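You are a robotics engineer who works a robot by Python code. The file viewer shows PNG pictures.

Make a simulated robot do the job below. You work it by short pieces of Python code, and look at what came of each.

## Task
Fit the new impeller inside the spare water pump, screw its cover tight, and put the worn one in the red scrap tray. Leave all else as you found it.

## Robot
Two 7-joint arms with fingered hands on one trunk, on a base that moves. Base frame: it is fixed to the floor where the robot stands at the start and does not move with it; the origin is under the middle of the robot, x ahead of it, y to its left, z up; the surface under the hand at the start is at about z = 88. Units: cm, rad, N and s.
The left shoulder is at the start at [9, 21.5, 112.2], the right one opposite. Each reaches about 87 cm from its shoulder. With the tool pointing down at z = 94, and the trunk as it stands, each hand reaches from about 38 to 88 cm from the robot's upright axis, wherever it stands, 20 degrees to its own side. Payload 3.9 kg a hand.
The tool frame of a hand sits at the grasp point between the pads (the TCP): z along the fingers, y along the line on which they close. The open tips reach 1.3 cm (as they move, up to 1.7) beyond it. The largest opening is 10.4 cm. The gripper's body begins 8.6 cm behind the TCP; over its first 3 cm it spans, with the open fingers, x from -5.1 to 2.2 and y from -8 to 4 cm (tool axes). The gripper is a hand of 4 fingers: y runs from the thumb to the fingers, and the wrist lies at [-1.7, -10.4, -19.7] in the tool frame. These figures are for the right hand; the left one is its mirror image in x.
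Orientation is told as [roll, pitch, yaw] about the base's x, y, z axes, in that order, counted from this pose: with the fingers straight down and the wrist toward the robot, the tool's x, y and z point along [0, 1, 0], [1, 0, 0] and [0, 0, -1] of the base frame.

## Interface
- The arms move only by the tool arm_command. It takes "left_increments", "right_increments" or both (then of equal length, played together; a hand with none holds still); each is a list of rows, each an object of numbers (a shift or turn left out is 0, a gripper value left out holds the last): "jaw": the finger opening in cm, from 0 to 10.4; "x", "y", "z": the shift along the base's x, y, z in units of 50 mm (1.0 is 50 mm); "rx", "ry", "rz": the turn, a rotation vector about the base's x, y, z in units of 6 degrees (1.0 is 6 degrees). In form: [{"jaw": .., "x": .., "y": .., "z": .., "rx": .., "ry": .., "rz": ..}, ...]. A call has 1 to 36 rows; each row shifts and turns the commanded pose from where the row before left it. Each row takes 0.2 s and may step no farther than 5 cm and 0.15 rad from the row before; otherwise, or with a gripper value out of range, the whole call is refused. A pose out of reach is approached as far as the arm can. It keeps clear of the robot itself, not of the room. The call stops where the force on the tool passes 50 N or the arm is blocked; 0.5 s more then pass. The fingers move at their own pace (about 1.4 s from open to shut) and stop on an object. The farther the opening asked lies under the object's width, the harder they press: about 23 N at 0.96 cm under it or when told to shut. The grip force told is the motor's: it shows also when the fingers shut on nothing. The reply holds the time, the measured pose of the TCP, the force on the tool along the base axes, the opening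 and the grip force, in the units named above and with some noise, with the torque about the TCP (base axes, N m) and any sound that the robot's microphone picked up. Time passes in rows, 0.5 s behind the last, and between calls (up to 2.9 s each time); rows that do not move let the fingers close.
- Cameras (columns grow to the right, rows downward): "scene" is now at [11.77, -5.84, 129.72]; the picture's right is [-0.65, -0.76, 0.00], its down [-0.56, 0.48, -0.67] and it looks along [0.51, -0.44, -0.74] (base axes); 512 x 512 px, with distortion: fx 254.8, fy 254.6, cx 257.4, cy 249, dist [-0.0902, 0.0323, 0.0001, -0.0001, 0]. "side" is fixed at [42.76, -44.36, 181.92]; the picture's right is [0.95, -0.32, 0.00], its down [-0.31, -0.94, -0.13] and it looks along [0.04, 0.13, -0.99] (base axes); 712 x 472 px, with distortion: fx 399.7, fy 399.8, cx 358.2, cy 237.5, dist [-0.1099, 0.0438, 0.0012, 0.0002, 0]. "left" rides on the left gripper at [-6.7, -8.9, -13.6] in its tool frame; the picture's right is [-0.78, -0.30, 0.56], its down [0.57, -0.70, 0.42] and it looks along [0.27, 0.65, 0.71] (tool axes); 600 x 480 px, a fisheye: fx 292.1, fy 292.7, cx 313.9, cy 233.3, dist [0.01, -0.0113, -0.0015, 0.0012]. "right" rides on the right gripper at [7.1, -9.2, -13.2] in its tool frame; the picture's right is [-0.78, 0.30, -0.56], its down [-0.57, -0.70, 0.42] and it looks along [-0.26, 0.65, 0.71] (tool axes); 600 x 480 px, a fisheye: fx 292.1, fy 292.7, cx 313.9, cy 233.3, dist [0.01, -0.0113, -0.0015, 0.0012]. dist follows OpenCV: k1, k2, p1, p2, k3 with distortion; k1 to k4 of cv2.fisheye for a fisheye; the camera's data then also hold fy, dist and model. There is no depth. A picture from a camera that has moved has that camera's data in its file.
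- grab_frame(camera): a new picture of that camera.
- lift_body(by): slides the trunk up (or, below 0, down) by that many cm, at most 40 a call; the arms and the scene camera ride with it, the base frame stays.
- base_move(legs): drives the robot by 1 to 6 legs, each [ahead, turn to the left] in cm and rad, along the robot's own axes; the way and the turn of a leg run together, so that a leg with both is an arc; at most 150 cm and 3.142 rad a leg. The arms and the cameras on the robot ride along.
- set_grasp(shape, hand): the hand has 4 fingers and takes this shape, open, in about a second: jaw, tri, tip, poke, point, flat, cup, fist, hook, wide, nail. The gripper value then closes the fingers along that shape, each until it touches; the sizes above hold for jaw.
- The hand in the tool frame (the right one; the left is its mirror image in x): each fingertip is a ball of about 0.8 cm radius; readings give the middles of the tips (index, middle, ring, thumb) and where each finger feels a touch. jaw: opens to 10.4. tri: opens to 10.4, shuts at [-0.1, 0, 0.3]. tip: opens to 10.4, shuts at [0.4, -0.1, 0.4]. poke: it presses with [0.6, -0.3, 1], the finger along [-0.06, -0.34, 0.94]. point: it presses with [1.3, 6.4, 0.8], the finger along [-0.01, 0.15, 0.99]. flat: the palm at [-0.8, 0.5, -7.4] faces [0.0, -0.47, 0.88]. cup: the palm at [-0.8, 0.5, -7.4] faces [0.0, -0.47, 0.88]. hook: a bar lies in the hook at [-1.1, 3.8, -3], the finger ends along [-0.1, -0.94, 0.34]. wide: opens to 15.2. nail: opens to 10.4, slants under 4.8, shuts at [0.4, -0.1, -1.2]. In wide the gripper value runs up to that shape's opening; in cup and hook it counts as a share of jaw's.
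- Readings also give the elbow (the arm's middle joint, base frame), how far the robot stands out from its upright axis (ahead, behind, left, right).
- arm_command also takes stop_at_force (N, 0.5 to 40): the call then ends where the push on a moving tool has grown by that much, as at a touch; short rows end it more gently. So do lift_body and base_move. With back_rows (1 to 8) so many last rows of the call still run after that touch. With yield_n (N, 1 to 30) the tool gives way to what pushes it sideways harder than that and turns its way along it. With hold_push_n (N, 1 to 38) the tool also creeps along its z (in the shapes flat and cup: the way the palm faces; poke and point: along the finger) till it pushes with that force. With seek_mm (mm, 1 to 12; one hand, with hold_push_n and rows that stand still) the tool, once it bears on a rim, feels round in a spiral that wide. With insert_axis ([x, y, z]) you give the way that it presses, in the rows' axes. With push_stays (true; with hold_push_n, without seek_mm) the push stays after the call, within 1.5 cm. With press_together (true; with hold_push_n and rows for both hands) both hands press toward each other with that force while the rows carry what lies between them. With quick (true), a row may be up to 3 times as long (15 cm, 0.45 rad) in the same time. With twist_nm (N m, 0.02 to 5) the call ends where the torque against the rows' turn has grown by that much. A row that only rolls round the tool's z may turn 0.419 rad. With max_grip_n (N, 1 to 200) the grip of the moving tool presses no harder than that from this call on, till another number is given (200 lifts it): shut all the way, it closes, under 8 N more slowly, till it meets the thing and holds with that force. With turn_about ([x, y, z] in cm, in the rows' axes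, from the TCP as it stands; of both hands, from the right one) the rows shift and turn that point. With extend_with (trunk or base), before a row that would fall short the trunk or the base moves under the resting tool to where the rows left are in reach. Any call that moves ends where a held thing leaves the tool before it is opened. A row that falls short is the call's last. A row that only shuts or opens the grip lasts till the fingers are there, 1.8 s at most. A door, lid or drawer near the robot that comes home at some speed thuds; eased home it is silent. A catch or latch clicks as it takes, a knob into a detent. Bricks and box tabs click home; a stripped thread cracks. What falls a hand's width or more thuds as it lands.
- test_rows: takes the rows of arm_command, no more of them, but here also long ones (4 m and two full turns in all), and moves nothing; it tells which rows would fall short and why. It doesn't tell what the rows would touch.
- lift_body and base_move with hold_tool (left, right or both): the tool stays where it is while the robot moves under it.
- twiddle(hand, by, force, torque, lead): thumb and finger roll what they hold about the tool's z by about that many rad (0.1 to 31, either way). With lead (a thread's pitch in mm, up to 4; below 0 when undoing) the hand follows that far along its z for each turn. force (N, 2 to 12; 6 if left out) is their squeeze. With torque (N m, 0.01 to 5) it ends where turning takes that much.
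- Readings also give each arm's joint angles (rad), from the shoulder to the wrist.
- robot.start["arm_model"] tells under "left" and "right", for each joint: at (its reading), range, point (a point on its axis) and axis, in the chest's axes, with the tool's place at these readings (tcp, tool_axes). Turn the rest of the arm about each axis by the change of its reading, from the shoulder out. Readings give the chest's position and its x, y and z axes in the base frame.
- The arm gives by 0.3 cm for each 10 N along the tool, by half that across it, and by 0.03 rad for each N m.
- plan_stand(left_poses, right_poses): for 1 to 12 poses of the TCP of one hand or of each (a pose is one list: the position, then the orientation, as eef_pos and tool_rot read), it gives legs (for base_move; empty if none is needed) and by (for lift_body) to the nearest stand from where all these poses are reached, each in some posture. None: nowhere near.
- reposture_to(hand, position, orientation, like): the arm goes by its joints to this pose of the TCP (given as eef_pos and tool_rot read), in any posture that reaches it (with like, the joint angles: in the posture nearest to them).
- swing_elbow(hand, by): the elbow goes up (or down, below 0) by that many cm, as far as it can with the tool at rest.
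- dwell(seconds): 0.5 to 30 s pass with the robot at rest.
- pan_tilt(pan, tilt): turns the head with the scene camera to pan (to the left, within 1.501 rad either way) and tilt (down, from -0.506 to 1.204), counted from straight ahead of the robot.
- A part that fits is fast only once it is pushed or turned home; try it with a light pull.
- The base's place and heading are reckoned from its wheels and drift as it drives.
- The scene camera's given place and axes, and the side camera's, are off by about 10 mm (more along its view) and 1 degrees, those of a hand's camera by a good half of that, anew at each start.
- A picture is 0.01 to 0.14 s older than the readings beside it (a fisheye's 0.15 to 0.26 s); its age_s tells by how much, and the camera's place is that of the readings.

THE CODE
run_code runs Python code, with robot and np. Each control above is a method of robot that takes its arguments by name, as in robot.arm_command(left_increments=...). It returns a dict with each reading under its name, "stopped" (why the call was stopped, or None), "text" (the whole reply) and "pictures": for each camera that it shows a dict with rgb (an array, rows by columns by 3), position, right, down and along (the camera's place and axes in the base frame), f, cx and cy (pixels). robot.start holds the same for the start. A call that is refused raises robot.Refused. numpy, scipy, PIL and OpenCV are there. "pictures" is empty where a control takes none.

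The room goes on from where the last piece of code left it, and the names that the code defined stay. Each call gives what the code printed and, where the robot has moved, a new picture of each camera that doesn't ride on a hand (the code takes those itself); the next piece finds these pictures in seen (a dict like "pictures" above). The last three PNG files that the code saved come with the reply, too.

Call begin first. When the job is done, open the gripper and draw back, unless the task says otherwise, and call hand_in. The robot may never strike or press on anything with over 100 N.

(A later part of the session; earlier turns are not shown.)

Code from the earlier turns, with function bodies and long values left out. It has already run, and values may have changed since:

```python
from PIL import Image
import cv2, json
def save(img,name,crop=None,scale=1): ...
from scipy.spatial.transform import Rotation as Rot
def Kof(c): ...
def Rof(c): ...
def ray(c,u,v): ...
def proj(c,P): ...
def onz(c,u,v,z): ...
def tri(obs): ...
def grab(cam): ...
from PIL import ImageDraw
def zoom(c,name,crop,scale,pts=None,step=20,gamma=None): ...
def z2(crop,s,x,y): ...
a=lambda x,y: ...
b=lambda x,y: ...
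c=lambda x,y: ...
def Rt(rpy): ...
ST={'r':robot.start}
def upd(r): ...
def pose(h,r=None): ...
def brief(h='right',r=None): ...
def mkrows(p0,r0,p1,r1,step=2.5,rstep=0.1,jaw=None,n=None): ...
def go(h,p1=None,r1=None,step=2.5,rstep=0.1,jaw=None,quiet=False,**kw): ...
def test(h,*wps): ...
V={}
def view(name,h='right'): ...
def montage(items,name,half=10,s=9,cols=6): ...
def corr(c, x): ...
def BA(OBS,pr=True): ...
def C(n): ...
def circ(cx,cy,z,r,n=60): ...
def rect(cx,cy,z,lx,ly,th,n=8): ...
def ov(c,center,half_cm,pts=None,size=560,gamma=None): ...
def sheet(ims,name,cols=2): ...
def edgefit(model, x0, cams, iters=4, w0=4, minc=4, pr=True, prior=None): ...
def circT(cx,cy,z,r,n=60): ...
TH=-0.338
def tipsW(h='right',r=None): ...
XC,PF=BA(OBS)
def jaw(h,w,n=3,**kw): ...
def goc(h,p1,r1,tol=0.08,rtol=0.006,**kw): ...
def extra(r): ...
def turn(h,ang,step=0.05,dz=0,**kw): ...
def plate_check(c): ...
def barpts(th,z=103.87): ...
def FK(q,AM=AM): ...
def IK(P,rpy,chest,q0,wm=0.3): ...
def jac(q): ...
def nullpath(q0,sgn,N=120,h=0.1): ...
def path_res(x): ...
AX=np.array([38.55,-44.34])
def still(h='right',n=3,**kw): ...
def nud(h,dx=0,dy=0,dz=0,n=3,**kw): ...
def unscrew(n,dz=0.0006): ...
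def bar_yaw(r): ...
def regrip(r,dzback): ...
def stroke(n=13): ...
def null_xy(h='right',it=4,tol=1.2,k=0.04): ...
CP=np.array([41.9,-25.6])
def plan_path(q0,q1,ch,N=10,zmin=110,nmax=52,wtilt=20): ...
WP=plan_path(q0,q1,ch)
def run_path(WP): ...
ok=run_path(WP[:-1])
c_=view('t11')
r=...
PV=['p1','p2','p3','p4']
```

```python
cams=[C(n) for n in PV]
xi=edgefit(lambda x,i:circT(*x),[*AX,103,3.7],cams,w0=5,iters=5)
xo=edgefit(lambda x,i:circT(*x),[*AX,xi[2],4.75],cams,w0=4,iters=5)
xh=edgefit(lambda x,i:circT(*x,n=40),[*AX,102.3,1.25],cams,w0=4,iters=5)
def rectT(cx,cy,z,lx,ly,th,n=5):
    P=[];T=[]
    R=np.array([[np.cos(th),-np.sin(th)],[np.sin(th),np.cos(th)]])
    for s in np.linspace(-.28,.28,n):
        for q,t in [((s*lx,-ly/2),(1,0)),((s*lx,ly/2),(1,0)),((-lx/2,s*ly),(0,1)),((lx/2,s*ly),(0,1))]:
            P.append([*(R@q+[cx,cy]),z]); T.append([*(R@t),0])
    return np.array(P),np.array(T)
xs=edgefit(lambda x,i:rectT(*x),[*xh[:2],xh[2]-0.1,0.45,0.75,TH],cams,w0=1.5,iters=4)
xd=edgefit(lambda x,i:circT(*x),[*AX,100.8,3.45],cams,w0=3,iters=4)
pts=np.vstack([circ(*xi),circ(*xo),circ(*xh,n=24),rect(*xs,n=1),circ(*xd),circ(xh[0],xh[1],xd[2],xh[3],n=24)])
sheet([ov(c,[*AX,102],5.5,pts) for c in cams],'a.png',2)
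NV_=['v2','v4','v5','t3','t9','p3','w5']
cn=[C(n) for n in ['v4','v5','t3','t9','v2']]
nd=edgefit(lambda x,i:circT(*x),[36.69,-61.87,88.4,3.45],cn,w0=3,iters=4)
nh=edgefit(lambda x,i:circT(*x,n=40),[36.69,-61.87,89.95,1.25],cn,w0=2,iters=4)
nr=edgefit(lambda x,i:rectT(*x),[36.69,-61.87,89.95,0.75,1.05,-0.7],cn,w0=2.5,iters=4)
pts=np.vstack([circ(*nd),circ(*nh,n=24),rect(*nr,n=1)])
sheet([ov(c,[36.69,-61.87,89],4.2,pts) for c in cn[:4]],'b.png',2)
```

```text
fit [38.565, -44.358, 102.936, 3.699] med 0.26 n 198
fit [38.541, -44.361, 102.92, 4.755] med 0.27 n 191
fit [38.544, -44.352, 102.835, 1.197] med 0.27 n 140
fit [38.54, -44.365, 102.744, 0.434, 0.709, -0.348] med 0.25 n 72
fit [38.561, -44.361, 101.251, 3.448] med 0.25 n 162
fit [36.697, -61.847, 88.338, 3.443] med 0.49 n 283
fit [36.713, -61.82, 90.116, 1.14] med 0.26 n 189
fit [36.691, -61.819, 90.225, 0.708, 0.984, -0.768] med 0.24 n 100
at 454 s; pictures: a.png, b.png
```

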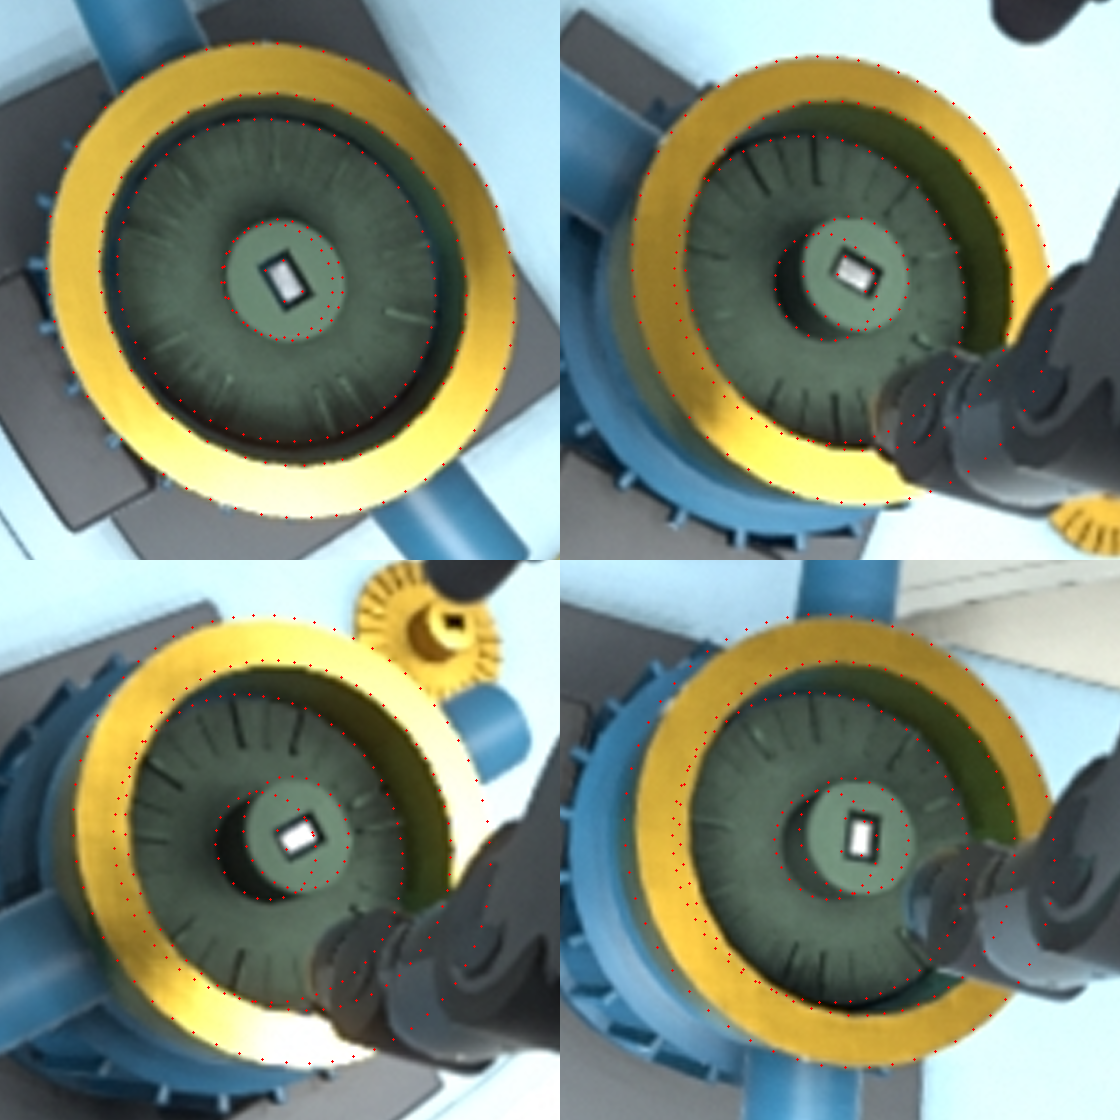

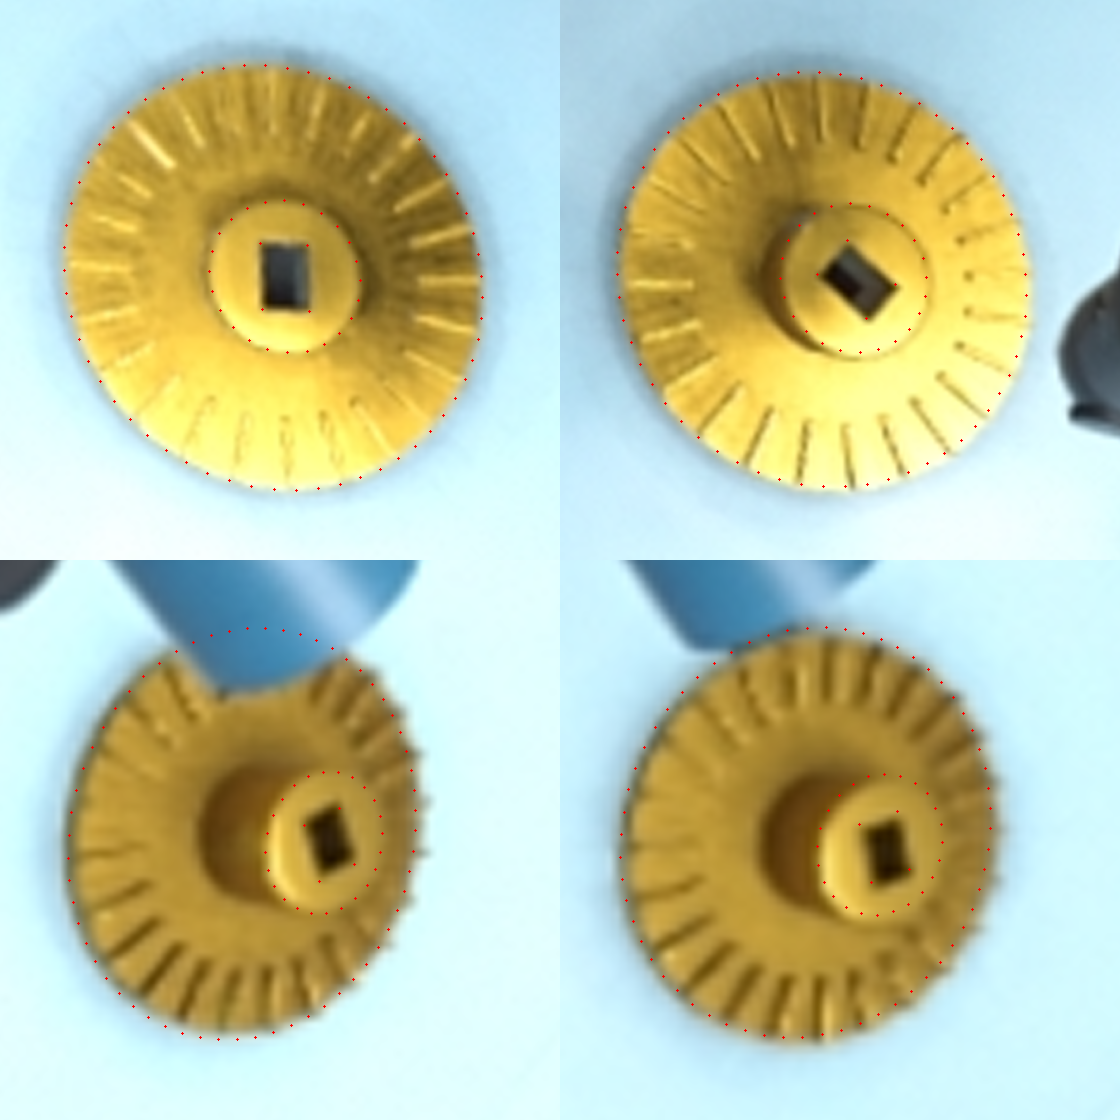

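```python
AX=np.array([38.55,-44.36]); NI=np.array([36.70,-61.83]); NTH=-0.768
jaw('right',3.3,n=5); jaw('right',2.4,n=4)
upd(robot.set_grasp(shape='tri',hand='right'))
jaw('right',3.3,n=7); jaw('right',2.4,n=4);  jaw('right',3.3,n=4)
goc('right',[*AX,106],[0,0,TH]); print(ST['r']['right_joint angles'])
c_=view('p5'); sheet([ov(C('p5'),[*AX,104],6,tipsW(),size=800)],'a.png',1)
```

```text
right pos [39.81, -42.8, 108.89] rot [0.003, 0.002, 0.893] F [-0.2, 0.3, -0.9] T [0.02, 0.0, -0.01] w 3.3 g 0.2 stop None
  tips [[0.9, 2.3, 0.44], [-1.09, -0.31, -4.6], [-3.01, -0.69, -5.41], [-0.02, -2.57, 0.29]] touch None
right pos [39.81, -42.8, 108.89] rot [0.003, 0.002, 0.893] F [-0.5, 0.1, -1.0] T [0.0, 0.03, 0.01] w 2.33 g 0.0 stop None
  tips [[0.82, 1.92, 0.4], [-1.08, -0.33, -4.57], [-3.01, -0.69, -5.41], [-0.09, -1.98, 0.3]] touch None
right pos [39.81, -42.8, 108.89] rot [0.003, 0.002, 0.893] F [-0.1, -0.7, -0.2] T [0.0, 0.0, -0.03] w 3.35 g 0.1 stop None
  tips [[0.86, 2.55, 0.41], [-1.07, 2.38, 0.34], [-3.01, -0.69, -5.41], [0.02, -2.59, 0.27]] touch None
right pos [39.81, -42.8, 108.89] rot [0.003, 0.002, 0.893] F [0.5, -0.4, -0.5] T [0.0, -0.01, 0.03] w 2.42 g 0.0 stop None
  tips [[0.91, 2.04, 0.38], [-1.06, 2.05, 0.31], [-3.01, -0.69, -5.41], [-0.05, -2.07, 0.34]] touch None
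right pos [39.81, -42.8, 108.89] rot [0.003, 0.002, 0.893] F [0.6, -0.4, -0.1] T [-0.01, -0.03, 0.0] w 3.29 g 0.0 stop None
  tips [[0.86, 2.36, 0.37], [-1.12, 2.44, 0.4], [-3.01, -0.69, -5.41], [-0.03, -2.53, 0.25]] touch None
right pos [38.36, -44.45, 105.96] rot [0.0, 0.005, -0.34] F [0.1, 0.6, 0.6] T [-0.03, 0.01, 0.02] w 3.29 g 0.1 stop None
[-0.485, 0.415, 0.255, 2.3, 0.342, -1.253, 0.316]
at 469 s; pictures: scene, side, a.png
```

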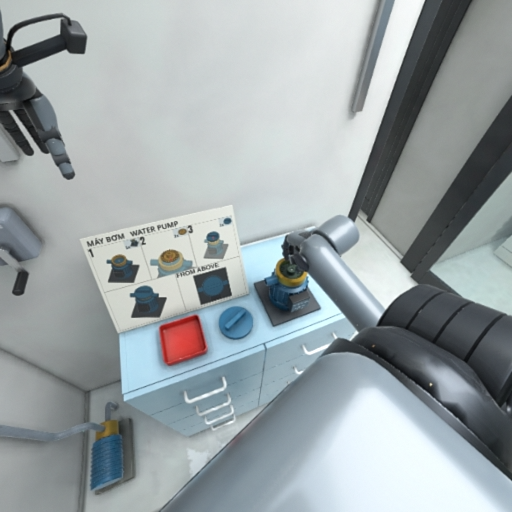

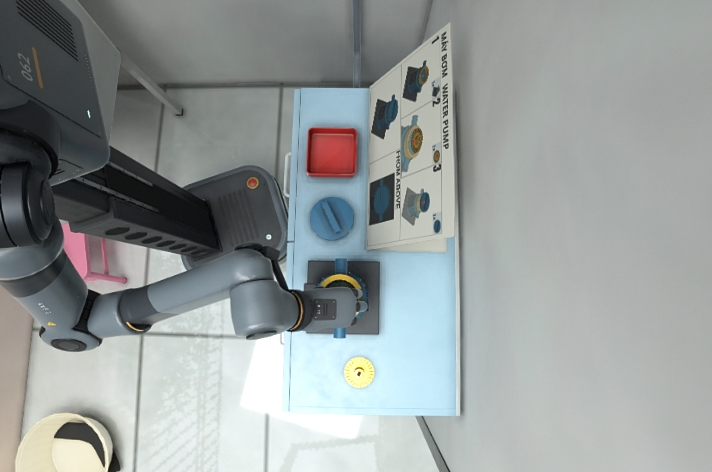

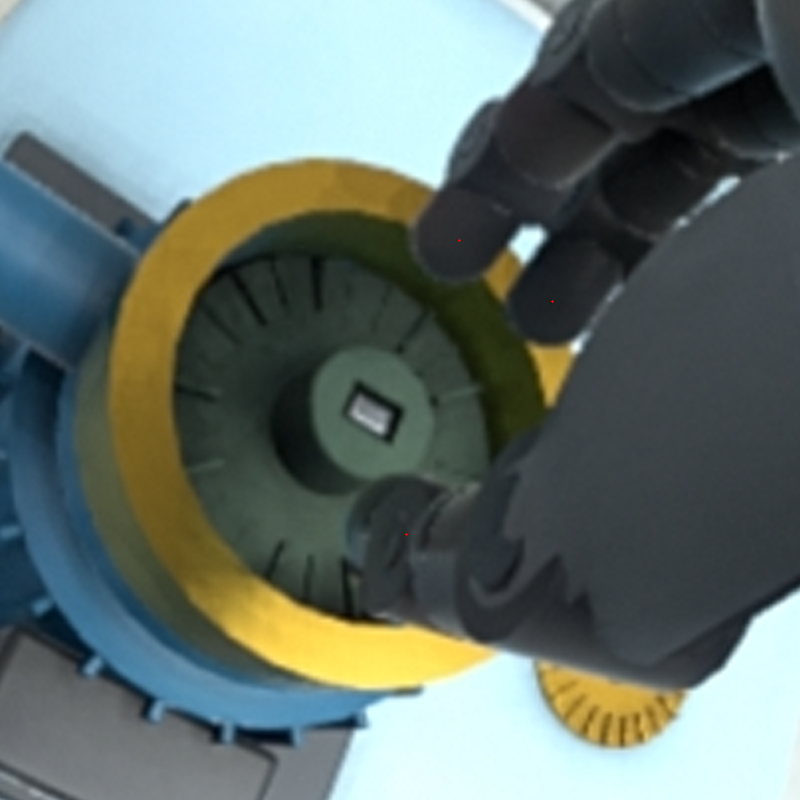

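```python
Ps=[];Rs=[]
for n in V:
    p_,r_=V[n]['tcp']; Ps.append(Rt(r_).T@(V[n]['position']-p_)); Rs.append(Rt(r_).T@Rof(V[n]))
CAMP=np.mean(Ps,0); CAMR=Rot.from_matrix(np.array(Rs)).mean().as_matrix(); print(CAMP,np.std(Ps,0))
def CT(n):
    # camera placed by the TCP reading, so that results are exact relative to that reading
    c=dict(V[n]); p_,r_=c['tcp']; R=Rt(r_); c['position']=p_+R@CAMP; c['right'],c['down'],c['along']=(R@CAMR).T
    return corr(c,XC)
def ringfit(n,pr=False):
    c=CT(n)
    def m(x,i):
        a,b=circT(*x,3.70,n=72); a2,b2=circT(*x,4.755,n=72); return np.vstack([a,a2]),np.vstack([b,b2])
    x=edgefit(m,[*AX,102.93],[c],w0=4,iters=5,pr=pr)
    p_,r_=V[n]['tcp']; return x,x-p_
for n in ['p2','p3','p4','p5']: print(n,ringfit(n))
x,d=ringfit('p5')
tgt=Rt([0,0,TH])@np.array([-0.08,-0.05,0])   # hub should sit here from the TCP
print('move',d[:2]-tgt[:2])
nud('right',dx=d[0]-tgt[0],dy=d[1]-tgt[1],dz=-1.0)
view('p6'); print(ringfit('p6'))
```

```text
[  7.04  -9.17 -13.22] [0.09 0.08 0.1 ]
p2 (array([ 38.54, -44.35, 102.76]), array([-0.02,  0.02, -6.2 ]))
p3 (array([ 38.34, -44.42, 102.99]), array([-0.24,  0.03, -6.13]))
p4 (array([ 38.65, -44.23, 102.93]), array([-1.17, -1.42, -5.96]))
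p5 (array([ 38.55, -44.56, 102.94]), array([ 0.2 , -0.11, -3.02]))
move [ 0.28 -0.05]
[38.67, -44.39, 104.94] [-0.003, 0.002, -0.335] mF [-0.39, -0.08, -0.33] T [0.01, 0.0, 0.01] w 3.29 g 0.0
(array([ 38.52, -44.44, 102.91]), array([-0.15, -0.05, -2.03]))
at 470 s; pictures: scene, side
```

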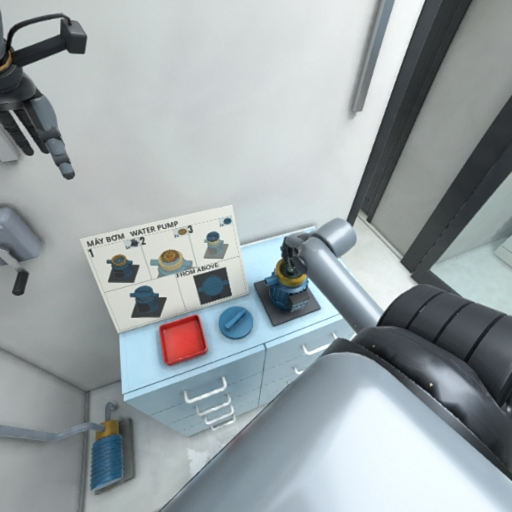

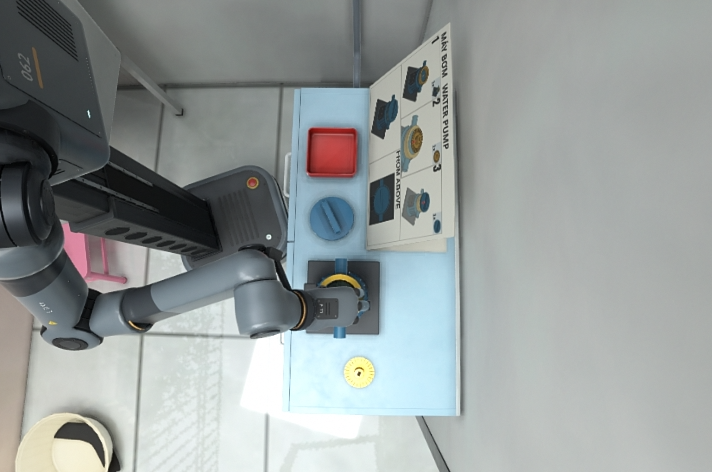

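```python
def down(dist,step=0.12,f=2.5,h='right',**kw):
    n=int(np.ceil(abs(dist)/step)); r=upd(robot.arm_command(**{h+'_increments':[{'z':-dist/n/5}]*n},stop_at_force=f,**kw)); brief(h); print('  touch',r.get(h+'_touch')); extra(r); return r
r=down(2.6)
view('p7'); print(ringfit('p7')); sheet([ov(CT('p7'),[*AX,103],6,None,size=800)],'a.png',1)
```

```text
right pos [38.63, -44.33, 103.73] rot [-0.003, 0.0, -0.335] F [-0.6, 0.9, 1.4] T [-0.01, -0.02, 0.03] w 3.31 g 0.2 stop stopped in row 12 (right hand): the force on the tool changed by as much as was asked; the commanded pose now lies on the row's line, as far along as the tool got
  touch [None, [-1.21, 3.34, 0.61], None, None]
   >> stopped in row 12 (right hand): the force on the tool changed by as much as was asked; the commanded pose now lies on the row's line, as far along as the tool got
(array([ 38.49, -44.48, 102.9 ]), array([-0.12, -0.16, -0.85]))
at 474 s; pictures: scene, side, a.png
```

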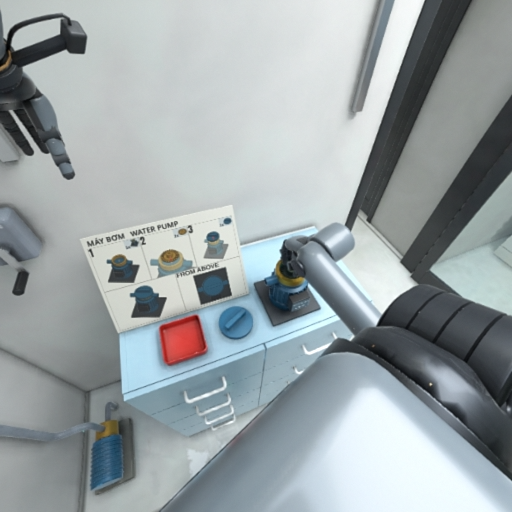

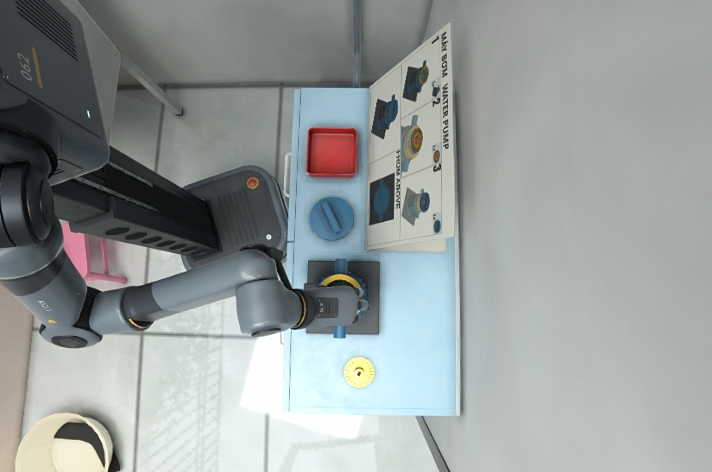

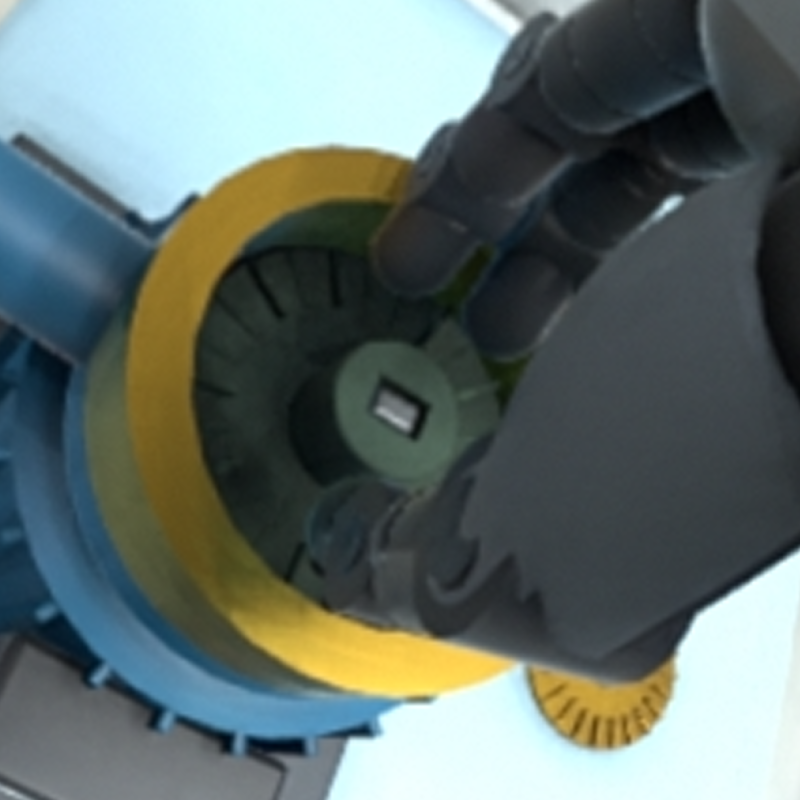

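```python
jaw('right',2.5,n=4)
r=down(1.3)
view('p8'); print(ringfit('p8')); sheet([ov(CT('p8'),[*AX,103],6,None,size=800)],'a.png',1)
```

```text
right pos [38.71, -44.51, 103.77] rot [-0.003, 0.002, -0.335] F [0.4, 0.3, -0.7] T [-0.02, -0.04, 0.02] w 2.7 g 0.1 stop None
  tips [[1.01, 2.1, 0.49], [-1.17, 2.01, 0.45], [-3.01, -0.69, -5.41], [-0.03, -2.17, 0.28]] touch None
right pos [38.68, -44.48, 103.59] rot [-0.003, 0.0, -0.335] F [-0.3, 0.3, 1.0] T [0.0, -0.01, 0.02] w 2.58 g 0.0 stop stopped in row 4 (right hand): the force on the tool changed by as much as was asked; the commanded pose now lies on the row's line, as far along as the tool got
  touch [None, [-1.16, 3.32, 0.43], None, None]
   >> stopped in row 4 (right hand): the force on the tool changed by as much as was asked; the commanded pose now lies on the row's line, as far along as the tool got
(array([ 38.54, -44.53, 102.9 ]), array([-0.13, -0.05, -0.7 ]))
at 477 s; pictures: scene, side, a.png
```

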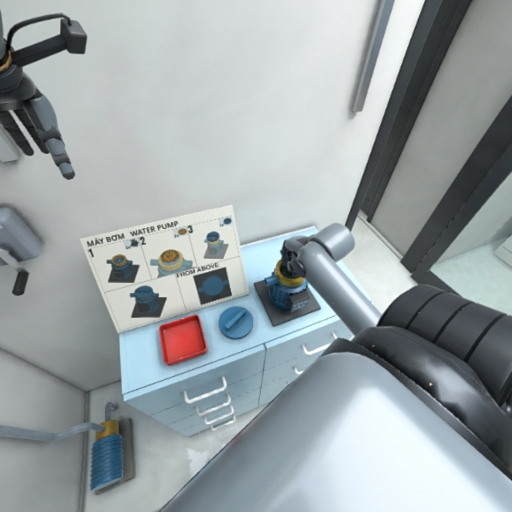

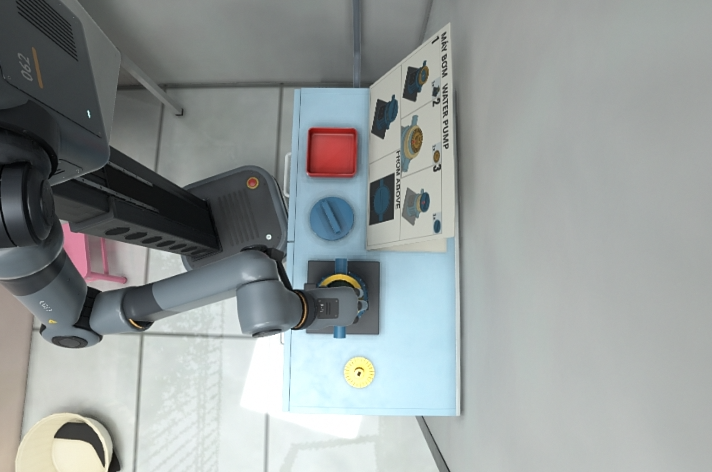

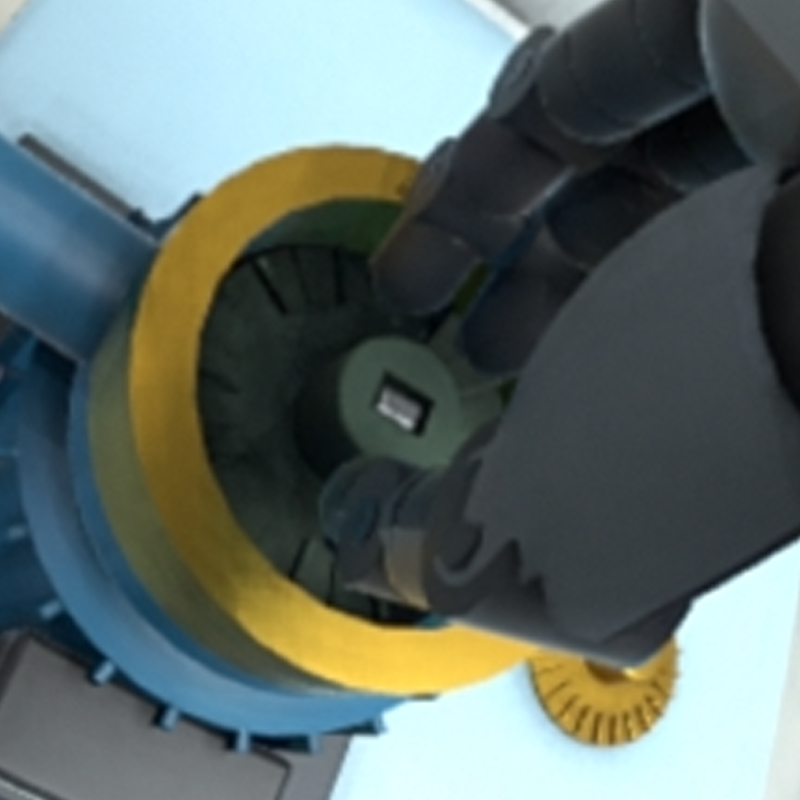

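```python
nud('right',dz=2.5); nud('right',dz=2.5)
r=ST['r']; print(r['left_eef_pos'],r['left_joint angles'])
S=grab('scene'); print(S['position'])
for P_,rpy in [([40,0,146],[0,0,-1.4]),([38,-4,150],[-0.6,0,-1.4]),([38,-6,152],[0,-0.6,-1.4]),([38,-6,152],[0,-1.0,-1.4])]:
    test('left',(P_,rpy))
```

```text
[38.71, -44.37, 106.12] [-0.001, 0.002, -0.335] mF [-0.23, 0.21, 0.04] T [0.01, -0.01, 0.01] w 2.6 g 0.1
[38.73, -44.4, 108.65] [-0.001, 0.002, -0.335] mF [-0.03, 0.14, 0.05] T [0.0, -0.03, -0.02] w 2.6 g 0.0
[60.26, -6.3, 141.79] [1.857, 0.646, -1.187, 1.253, -1.826, 1.506, -2.14]
[ 11.77  -5.83 161.11]
left hand would fall short: row 1 (row 1: joint 7 at its end (1 is at the shoulder); short by 5.3 cm and 0.349 rad; another posture of the arm reaches the last pose; with extend_with the robot looks for a place from which the rows are in reach)
left fingertips at the last pose, as now bent (base frame): [[39.8, -6.0, 145.6], [42.1, -5.7, 145.5], [44.5, -5.3, 145.9], [39.0, 5.9, 145.8]]
every row is in reach
left fingertips at the last pose, as now bent (base frame): [[37.9, -10.0, 150.4], [39.7, -9.8, 149.0], [41.9, -9.4, 148.0], [36.9, 1.9, 149.9]]
left hand would fall short: row 1 (row 1: joint 7 at its end (1 is at the shoulder); short by 3.6 cm and 0.227 rad; another posture of the arm reaches the last pose; with extend_with the robot looks for a place from which the rows are in reach)
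left fingertips at the last pose, as now bent (base frame): [[37.7, -11.2, 155.0], [40.0, -10.9, 155.0], [42.3, -10.3, 155.3], [37.2, -1.2, 148.5]]
left hand would fall short: row 1 (row 1: joint 7 at its end (1 is at the shoulder); short by 4.0 cm and 0.279 rad; another posture of the arm reaches the last pose; with extend_with the robot looks for a place from which the rows are in reach)
left fingertips at the last pose, as now bent (base frame): [[37.4, -9.6, 156.7], [39.7, -9.4, 156.8], [42.0, -8.6, 157.0], [37.5, -2.9, 146.8]]
at 479 s; pictures: scene, side
```

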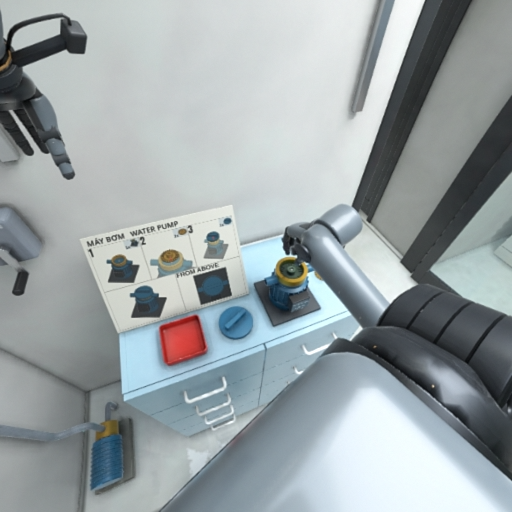

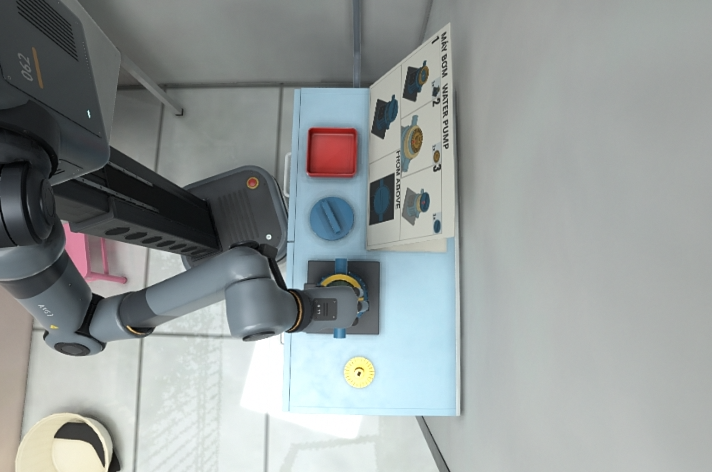

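```python
go('left',[38,-4,150],[-0.6,0,-1.4])
upd(robot.pan_tilt(pan=0.05,tilt=0.4))
def profile(shape,w,xpl):
    upd(robot.set_grasp(shape=shape,hand='left')); r=jaw('left',w,n=8)
    ims=[grab('scene') for _ in range(3)]; c=dict(ims[0]); rgb=np.mean([i['rgb'] for i in ims],0)
    p_,r_=pose('left'); R=Rt(r_); s=50
    yy,zz=np.meshgrid(np.arange(-7,7,1/s),np.arange(-9,3,1/s))
    P=p_+np.stack([np.full(yy.size,xpl),yy.ravel(),zz.ravel()],1)@R.T
    uv=proj(c,P).astype(np.float32); im=cv2.remap(rgb.astype(np.uint8),uv[:,0].reshape(yy.shape),uv[:,1].reshape(yy.shape),cv2.INTER_CUBIC)
    im=Image.fromarray((255*(im/255.)**0.7).astype(np.uint8)); d=ImageDraw.Draw(im)
    for y in range(-7,7):
        for z in range(-9,3): d.ellipse([(y+7)*s-1,(z+9)*s-1,(y+7)*s+1,(z+9)*s+1],fill=(255,0,255) if y and z else (0,255,0))
    for t in r['left_fingertips']: d.ellipse([(t[1]+7-.8)*s,(t[2]+9-.8)*s,(t[1]+7+.8)*s,(t[2]+9+.8)*s],outline=(255,0,0))
    return im
a1=profile('tip',2.4,-0.5); a2=profile('nail',2.4,-0.5)
sheet([a1,a2],'a.png',2)
```

```text
left pos [37.98, -4.21, 149.86] rot [-0.601, 0.004, -1.4] F [-1.0, -0.3, 0.0] T [-0.01, 0.04, -0.01] w 10.38 g 0.1 stop None
left pos [38.0, -4.23, 149.85] rot [-0.601, 0.003, -1.397] F [0.5, -0.7, -0.6] T [-0.02, 0.02, -0.02] w 2.34 g 0.1 stop None
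  tips [[-0.83, 1.91, 0.44], [1.06, -0.46, -4.64], [3.03, -0.69, -5.42], [0.02, -2.05, 0.31]] touch None
left pos [38.0, -4.23, 149.84] rot [-0.601, 0.003, -1.397] F [-0.3, -0.1, -0.1] T [0.07, -0.01, -0.02] w 2.49 g 0.0 stop None
  tips [[-0.94, 1.96, -1.23], [1.07, -0.33, -4.48], [3.03, -0.69, -5.42], [-0.1, -2.12, -1.28]] touch None
at 492 s; pictures: scene, side, a.png
```

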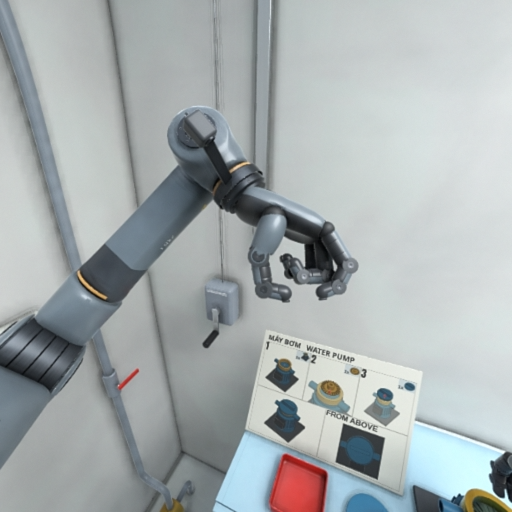

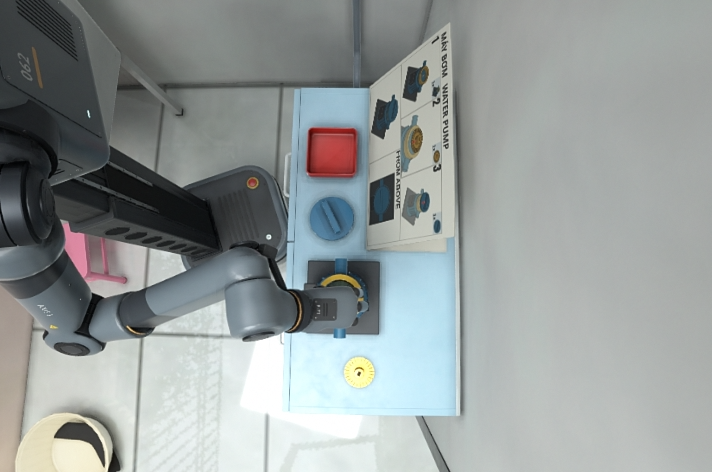

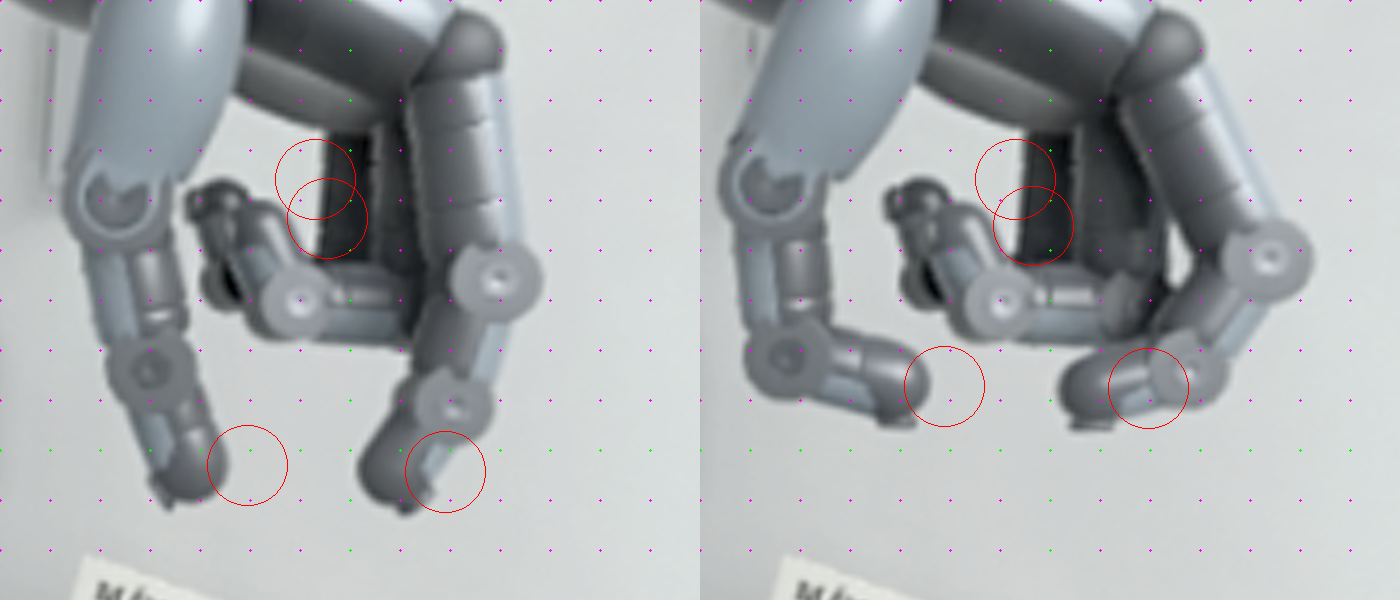

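```python
upd(robot.set_grasp(shape='jaw',hand='left'))
go('left',[55,0,142],[0,0,0])
upd(robot.pan_tilt(pan=-0.8,tilt=0.9))
GR=[0,-0.09,TH]; HUBT=np.array([-0.08,0.2,0.4])   # point of the tool frame that the hub's axis should pass through
jaw('right',2.15,n=5)
go('right',[*(AX-(Rt(GR)@HUBT)[:2]),105.2],GR)
def centre(tgt=HUBT,dz=0,name='tmp'):
    view(name); x,d=ringfit(name); t=Rt(pose('right')[1])@tgt; e=d[:2]-t[:2]
    print('ring rel',d,'err',e); 
    return e,d
e,d=centre(); nud('right',dx=e[0],dy=e[1],dz=-0.6)
e,d=centre(); print(ST['r']['right_fingertips'])
sheet([ov(CT('tmp'),[*AX,103],6,None,size=800)],'a.png',1)
```

```text
left pos [55.15, -0.03, 142.03] rot [0.006, 0.003, -0.002] F [-0.1, 0.2, 0.0] T [0.02, 0.03, -0.01] w 9.57 g 0.0 stop None
right pos [38.7, -44.43, 108.68] rot [-0.001, 0.002, -0.335] F [-1.6, 0.0, 0.3] T [0.02, -0.01, 0.01] w 2.37 g 0.1 stop None
  tips [[0.79, 1.87, 0.36], [-1.09, 1.9, 0.44], [-3.01, -0.69, -5.41], [0.02, -1.98, 0.15]] touch None
right pos [38.27, -44.08, 105.06] rot [-0.002, -0.087, -0.333] F [0.5, 0.0, -0.5] T [0.01, 0.0, -0.01] w 2.37 g 0.0 stop None
ring rel [ 0.24 -0.39 -2.21] err [ 0.04 -0.24]
[38.33, -44.38, 104.43] [-0.002, -0.087, -0.333] mF [0.2, -0.25, -0.34] T [-0.01, 0.0, 0.0] w 2.37 g 0.0
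ring rel [ 0.2  -0.1  -1.57] err [0.01 0.05]
[[0.79, 1.87, 0.36], [-1.09, 1.9, 0.44], [-3.01, -0.69, -5.41], [0.02, -1.98, 0.15]]
at 504 s; pictures: scene, side, a.png
```

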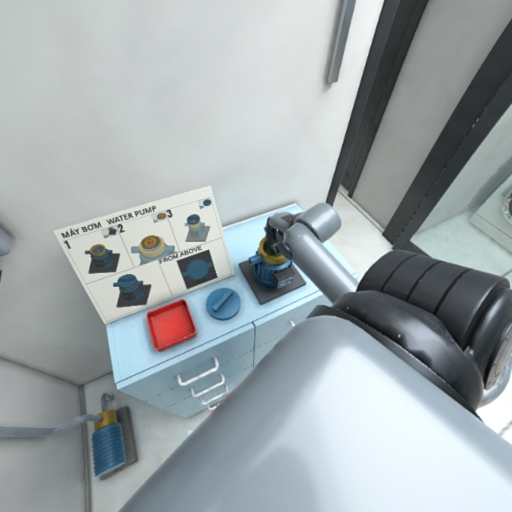

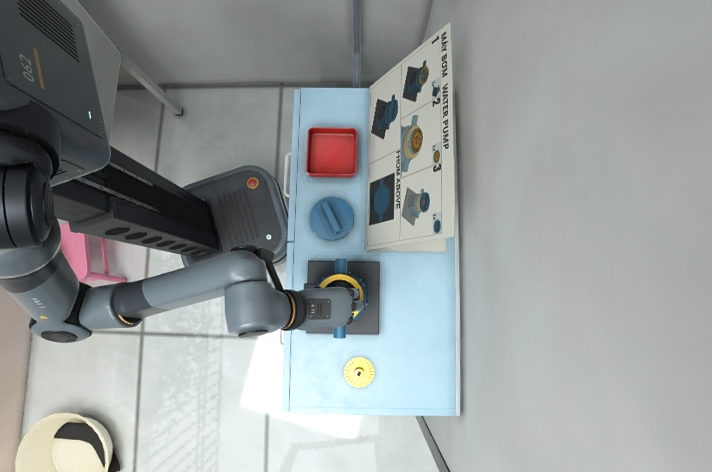

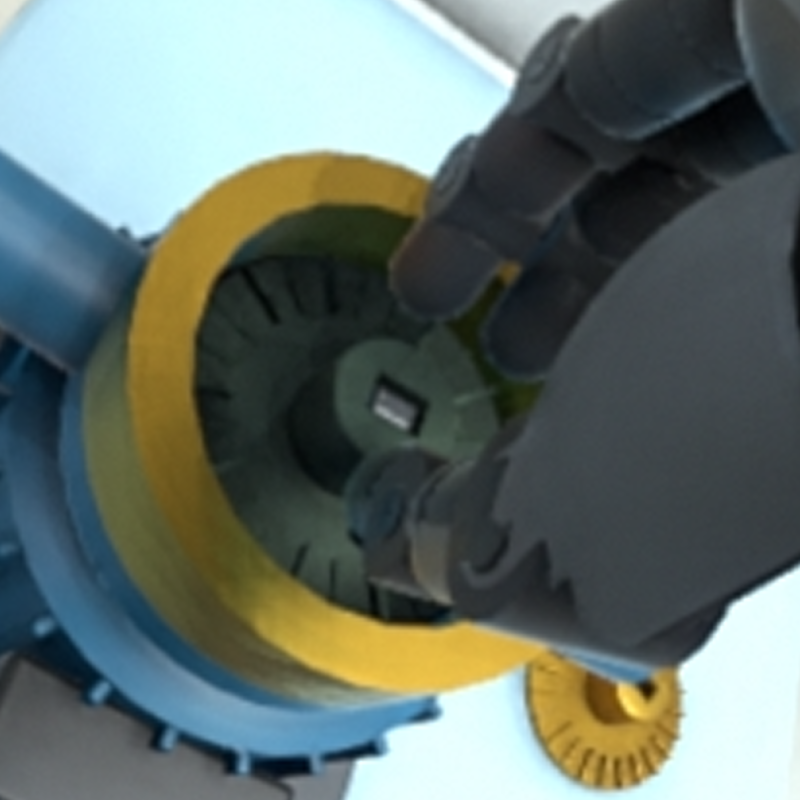

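```python
r=down(2.0,step=0.1)
e,d=centre(); print(ST['r']['right_fingertips'])
sheet([ov(CT('tmp'),[*AX,103],6,None,size=800)],'a.png',1)
```

```text
right pos [38.28, -44.38, 103.1] rot [-0.002, -0.089, -0.333] F [0.3, 0.1, 0.4] T [-0.01, -0.01, -0.02] w 2.09 g 1.1 stop stopped in row 17 (right hand): the force on the tool changed by as much as was asked; the commanded pose now lies on the row's line, as far along as the tool got
  touch [[0.51, 1.2, 0.45], [-1.24, 3.48, 0.23], None, [0.0, -1.11, 0.33]]
   >> stopped in row 17 (right hand): the force on the tool changed by as much as was asked; the commanded pose now lies on the row's line, as far along as the tool got
ring rel [ 0.2  -0.14 -0.21] err [0.   0.01]
[[0.83, 1.89, 0.41], [-1.14, 1.72, 0.44], [-2.98, -0.71, -5.45], [0.0, -1.83, 0.28]]
at 511 s; pictures: scene, side, a.png
```

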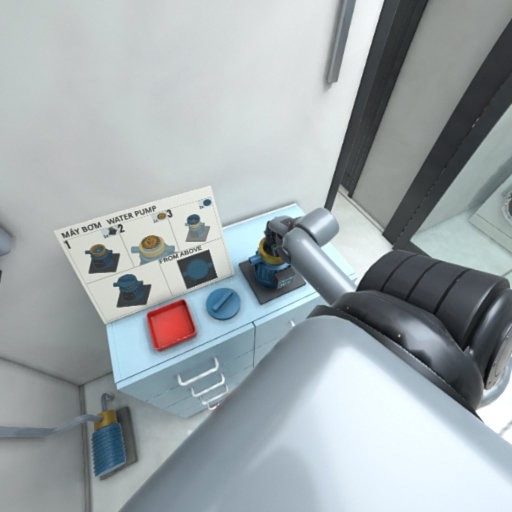

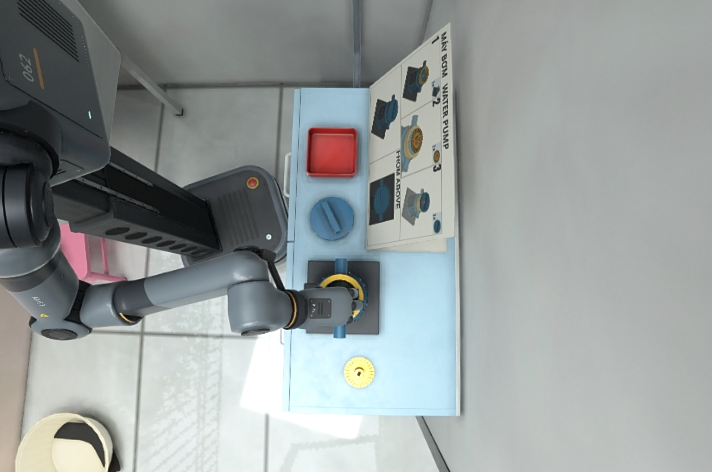

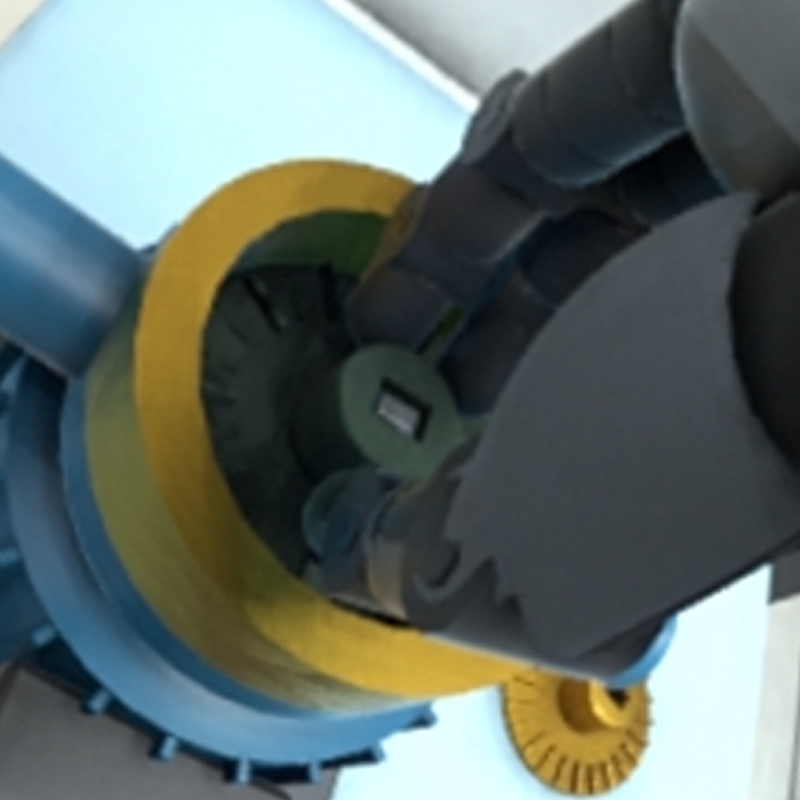

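```python
r=jaw('right',0.5,n=6,max_grip_n=2); print(r['right_mean force'])
for i in range(4):
    r=nud('right',dz=-0.1); print('   ',r['right_touch'],r['right_fingertips'])
    if r['right_mean force'][2]>6: break
e,d=centre()
sheet([ov(CT('tmp'),[*AX,103],6,None,size=800)],'a.png',1)
```

```text
right pos [38.29, -44.38, 103.08] rot [-0.002, -0.087, -0.333] F [0.5, 0.7, 0.5] T [-0.01, 0.02, 0.0] w 1.82 g 2.0 stop None
  tips [[0.83, 1.89, 0.41], [-1.07, 1.59, 0.39], [-2.94, -0.75, -5.68], [-0.05, -1.74, 0.3]] touch [[0.48, 1.13, 0.4], [-0.76, 1.0, 0.28], None, [0.0, -1.13, 0.29]]
[0.03, 0.41, 0.79]
[38.29, -44.37, 103.05] [-0.002, -0.089, -0.333] mF [-0.22, 0.07, 1.53] T [-0.05, -0.03, -0.03] w 1.82 g 1.8
    [[0.5, 1.2, 0.4], [-0.82, 0.99, 0.28], None, [-0.01, -1.1, 0.38]] [[0.83, 1.89, 0.41], [-1.07, 1.59, 0.39], [-2.94, -0.75, -5.68], [-0.05, -1.74, 0.3]]
[38.3, -44.36, 103.0] [-0.003, -0.092, -0.334] mF [0.29, 0.55, 3.44] T [-0.02, -0.01, 0.0] w 1.83 g 1.4
    [[0.57, 1.25, 0.4], [-0.83, 1.03, 0.32], None, [0.01, -1.13, 0.3]] [[0.83, 1.89, 0.41], [-1.07, 1.59, 0.39], [-2.94, -0.75, -5.68], [-0.05, -1.74, 0.3]]
[38.33, -44.37, 102.99] [-0.005, -0.092, -0.336] mF [-1.16, 0.95, 4.03] T [-0.04, -0.05, -0.01] w 1.83 g 2.2
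    [[0.45, 1.15, 0.44], [-1.25, 3.44, 0.08], None, [-0.1, -1.03, 0.32]] [[0.83, 1.89, 0.41], [-1.07, 1.59, 0.39], [-2.94, -0.75, -5.68], [-0.05, -1.74, 0.3]]
[38.49, -44.4, 102.98] [-0.005, -0.094, -0.336] mF [-0.64, 0.82, 5.34] T [-0.04, -0.03, -0.02] w 1.83 g 1.9
    [[0.52, 1.22, 0.45], [-1.26, 3.61, 0.13], None, [0.02, -1.26, 0.36]] [[0.83, 1.89, 0.41], [-1.13, 1.6, 0.29], [-2.94, -0.75, -5.68], [-0.05, -1.74, 0.3]]
ring rel [ 0.23 -0.14 -0.03] err [0.03 0.02]
at 519 s; pictures: scene, side, a.png
```

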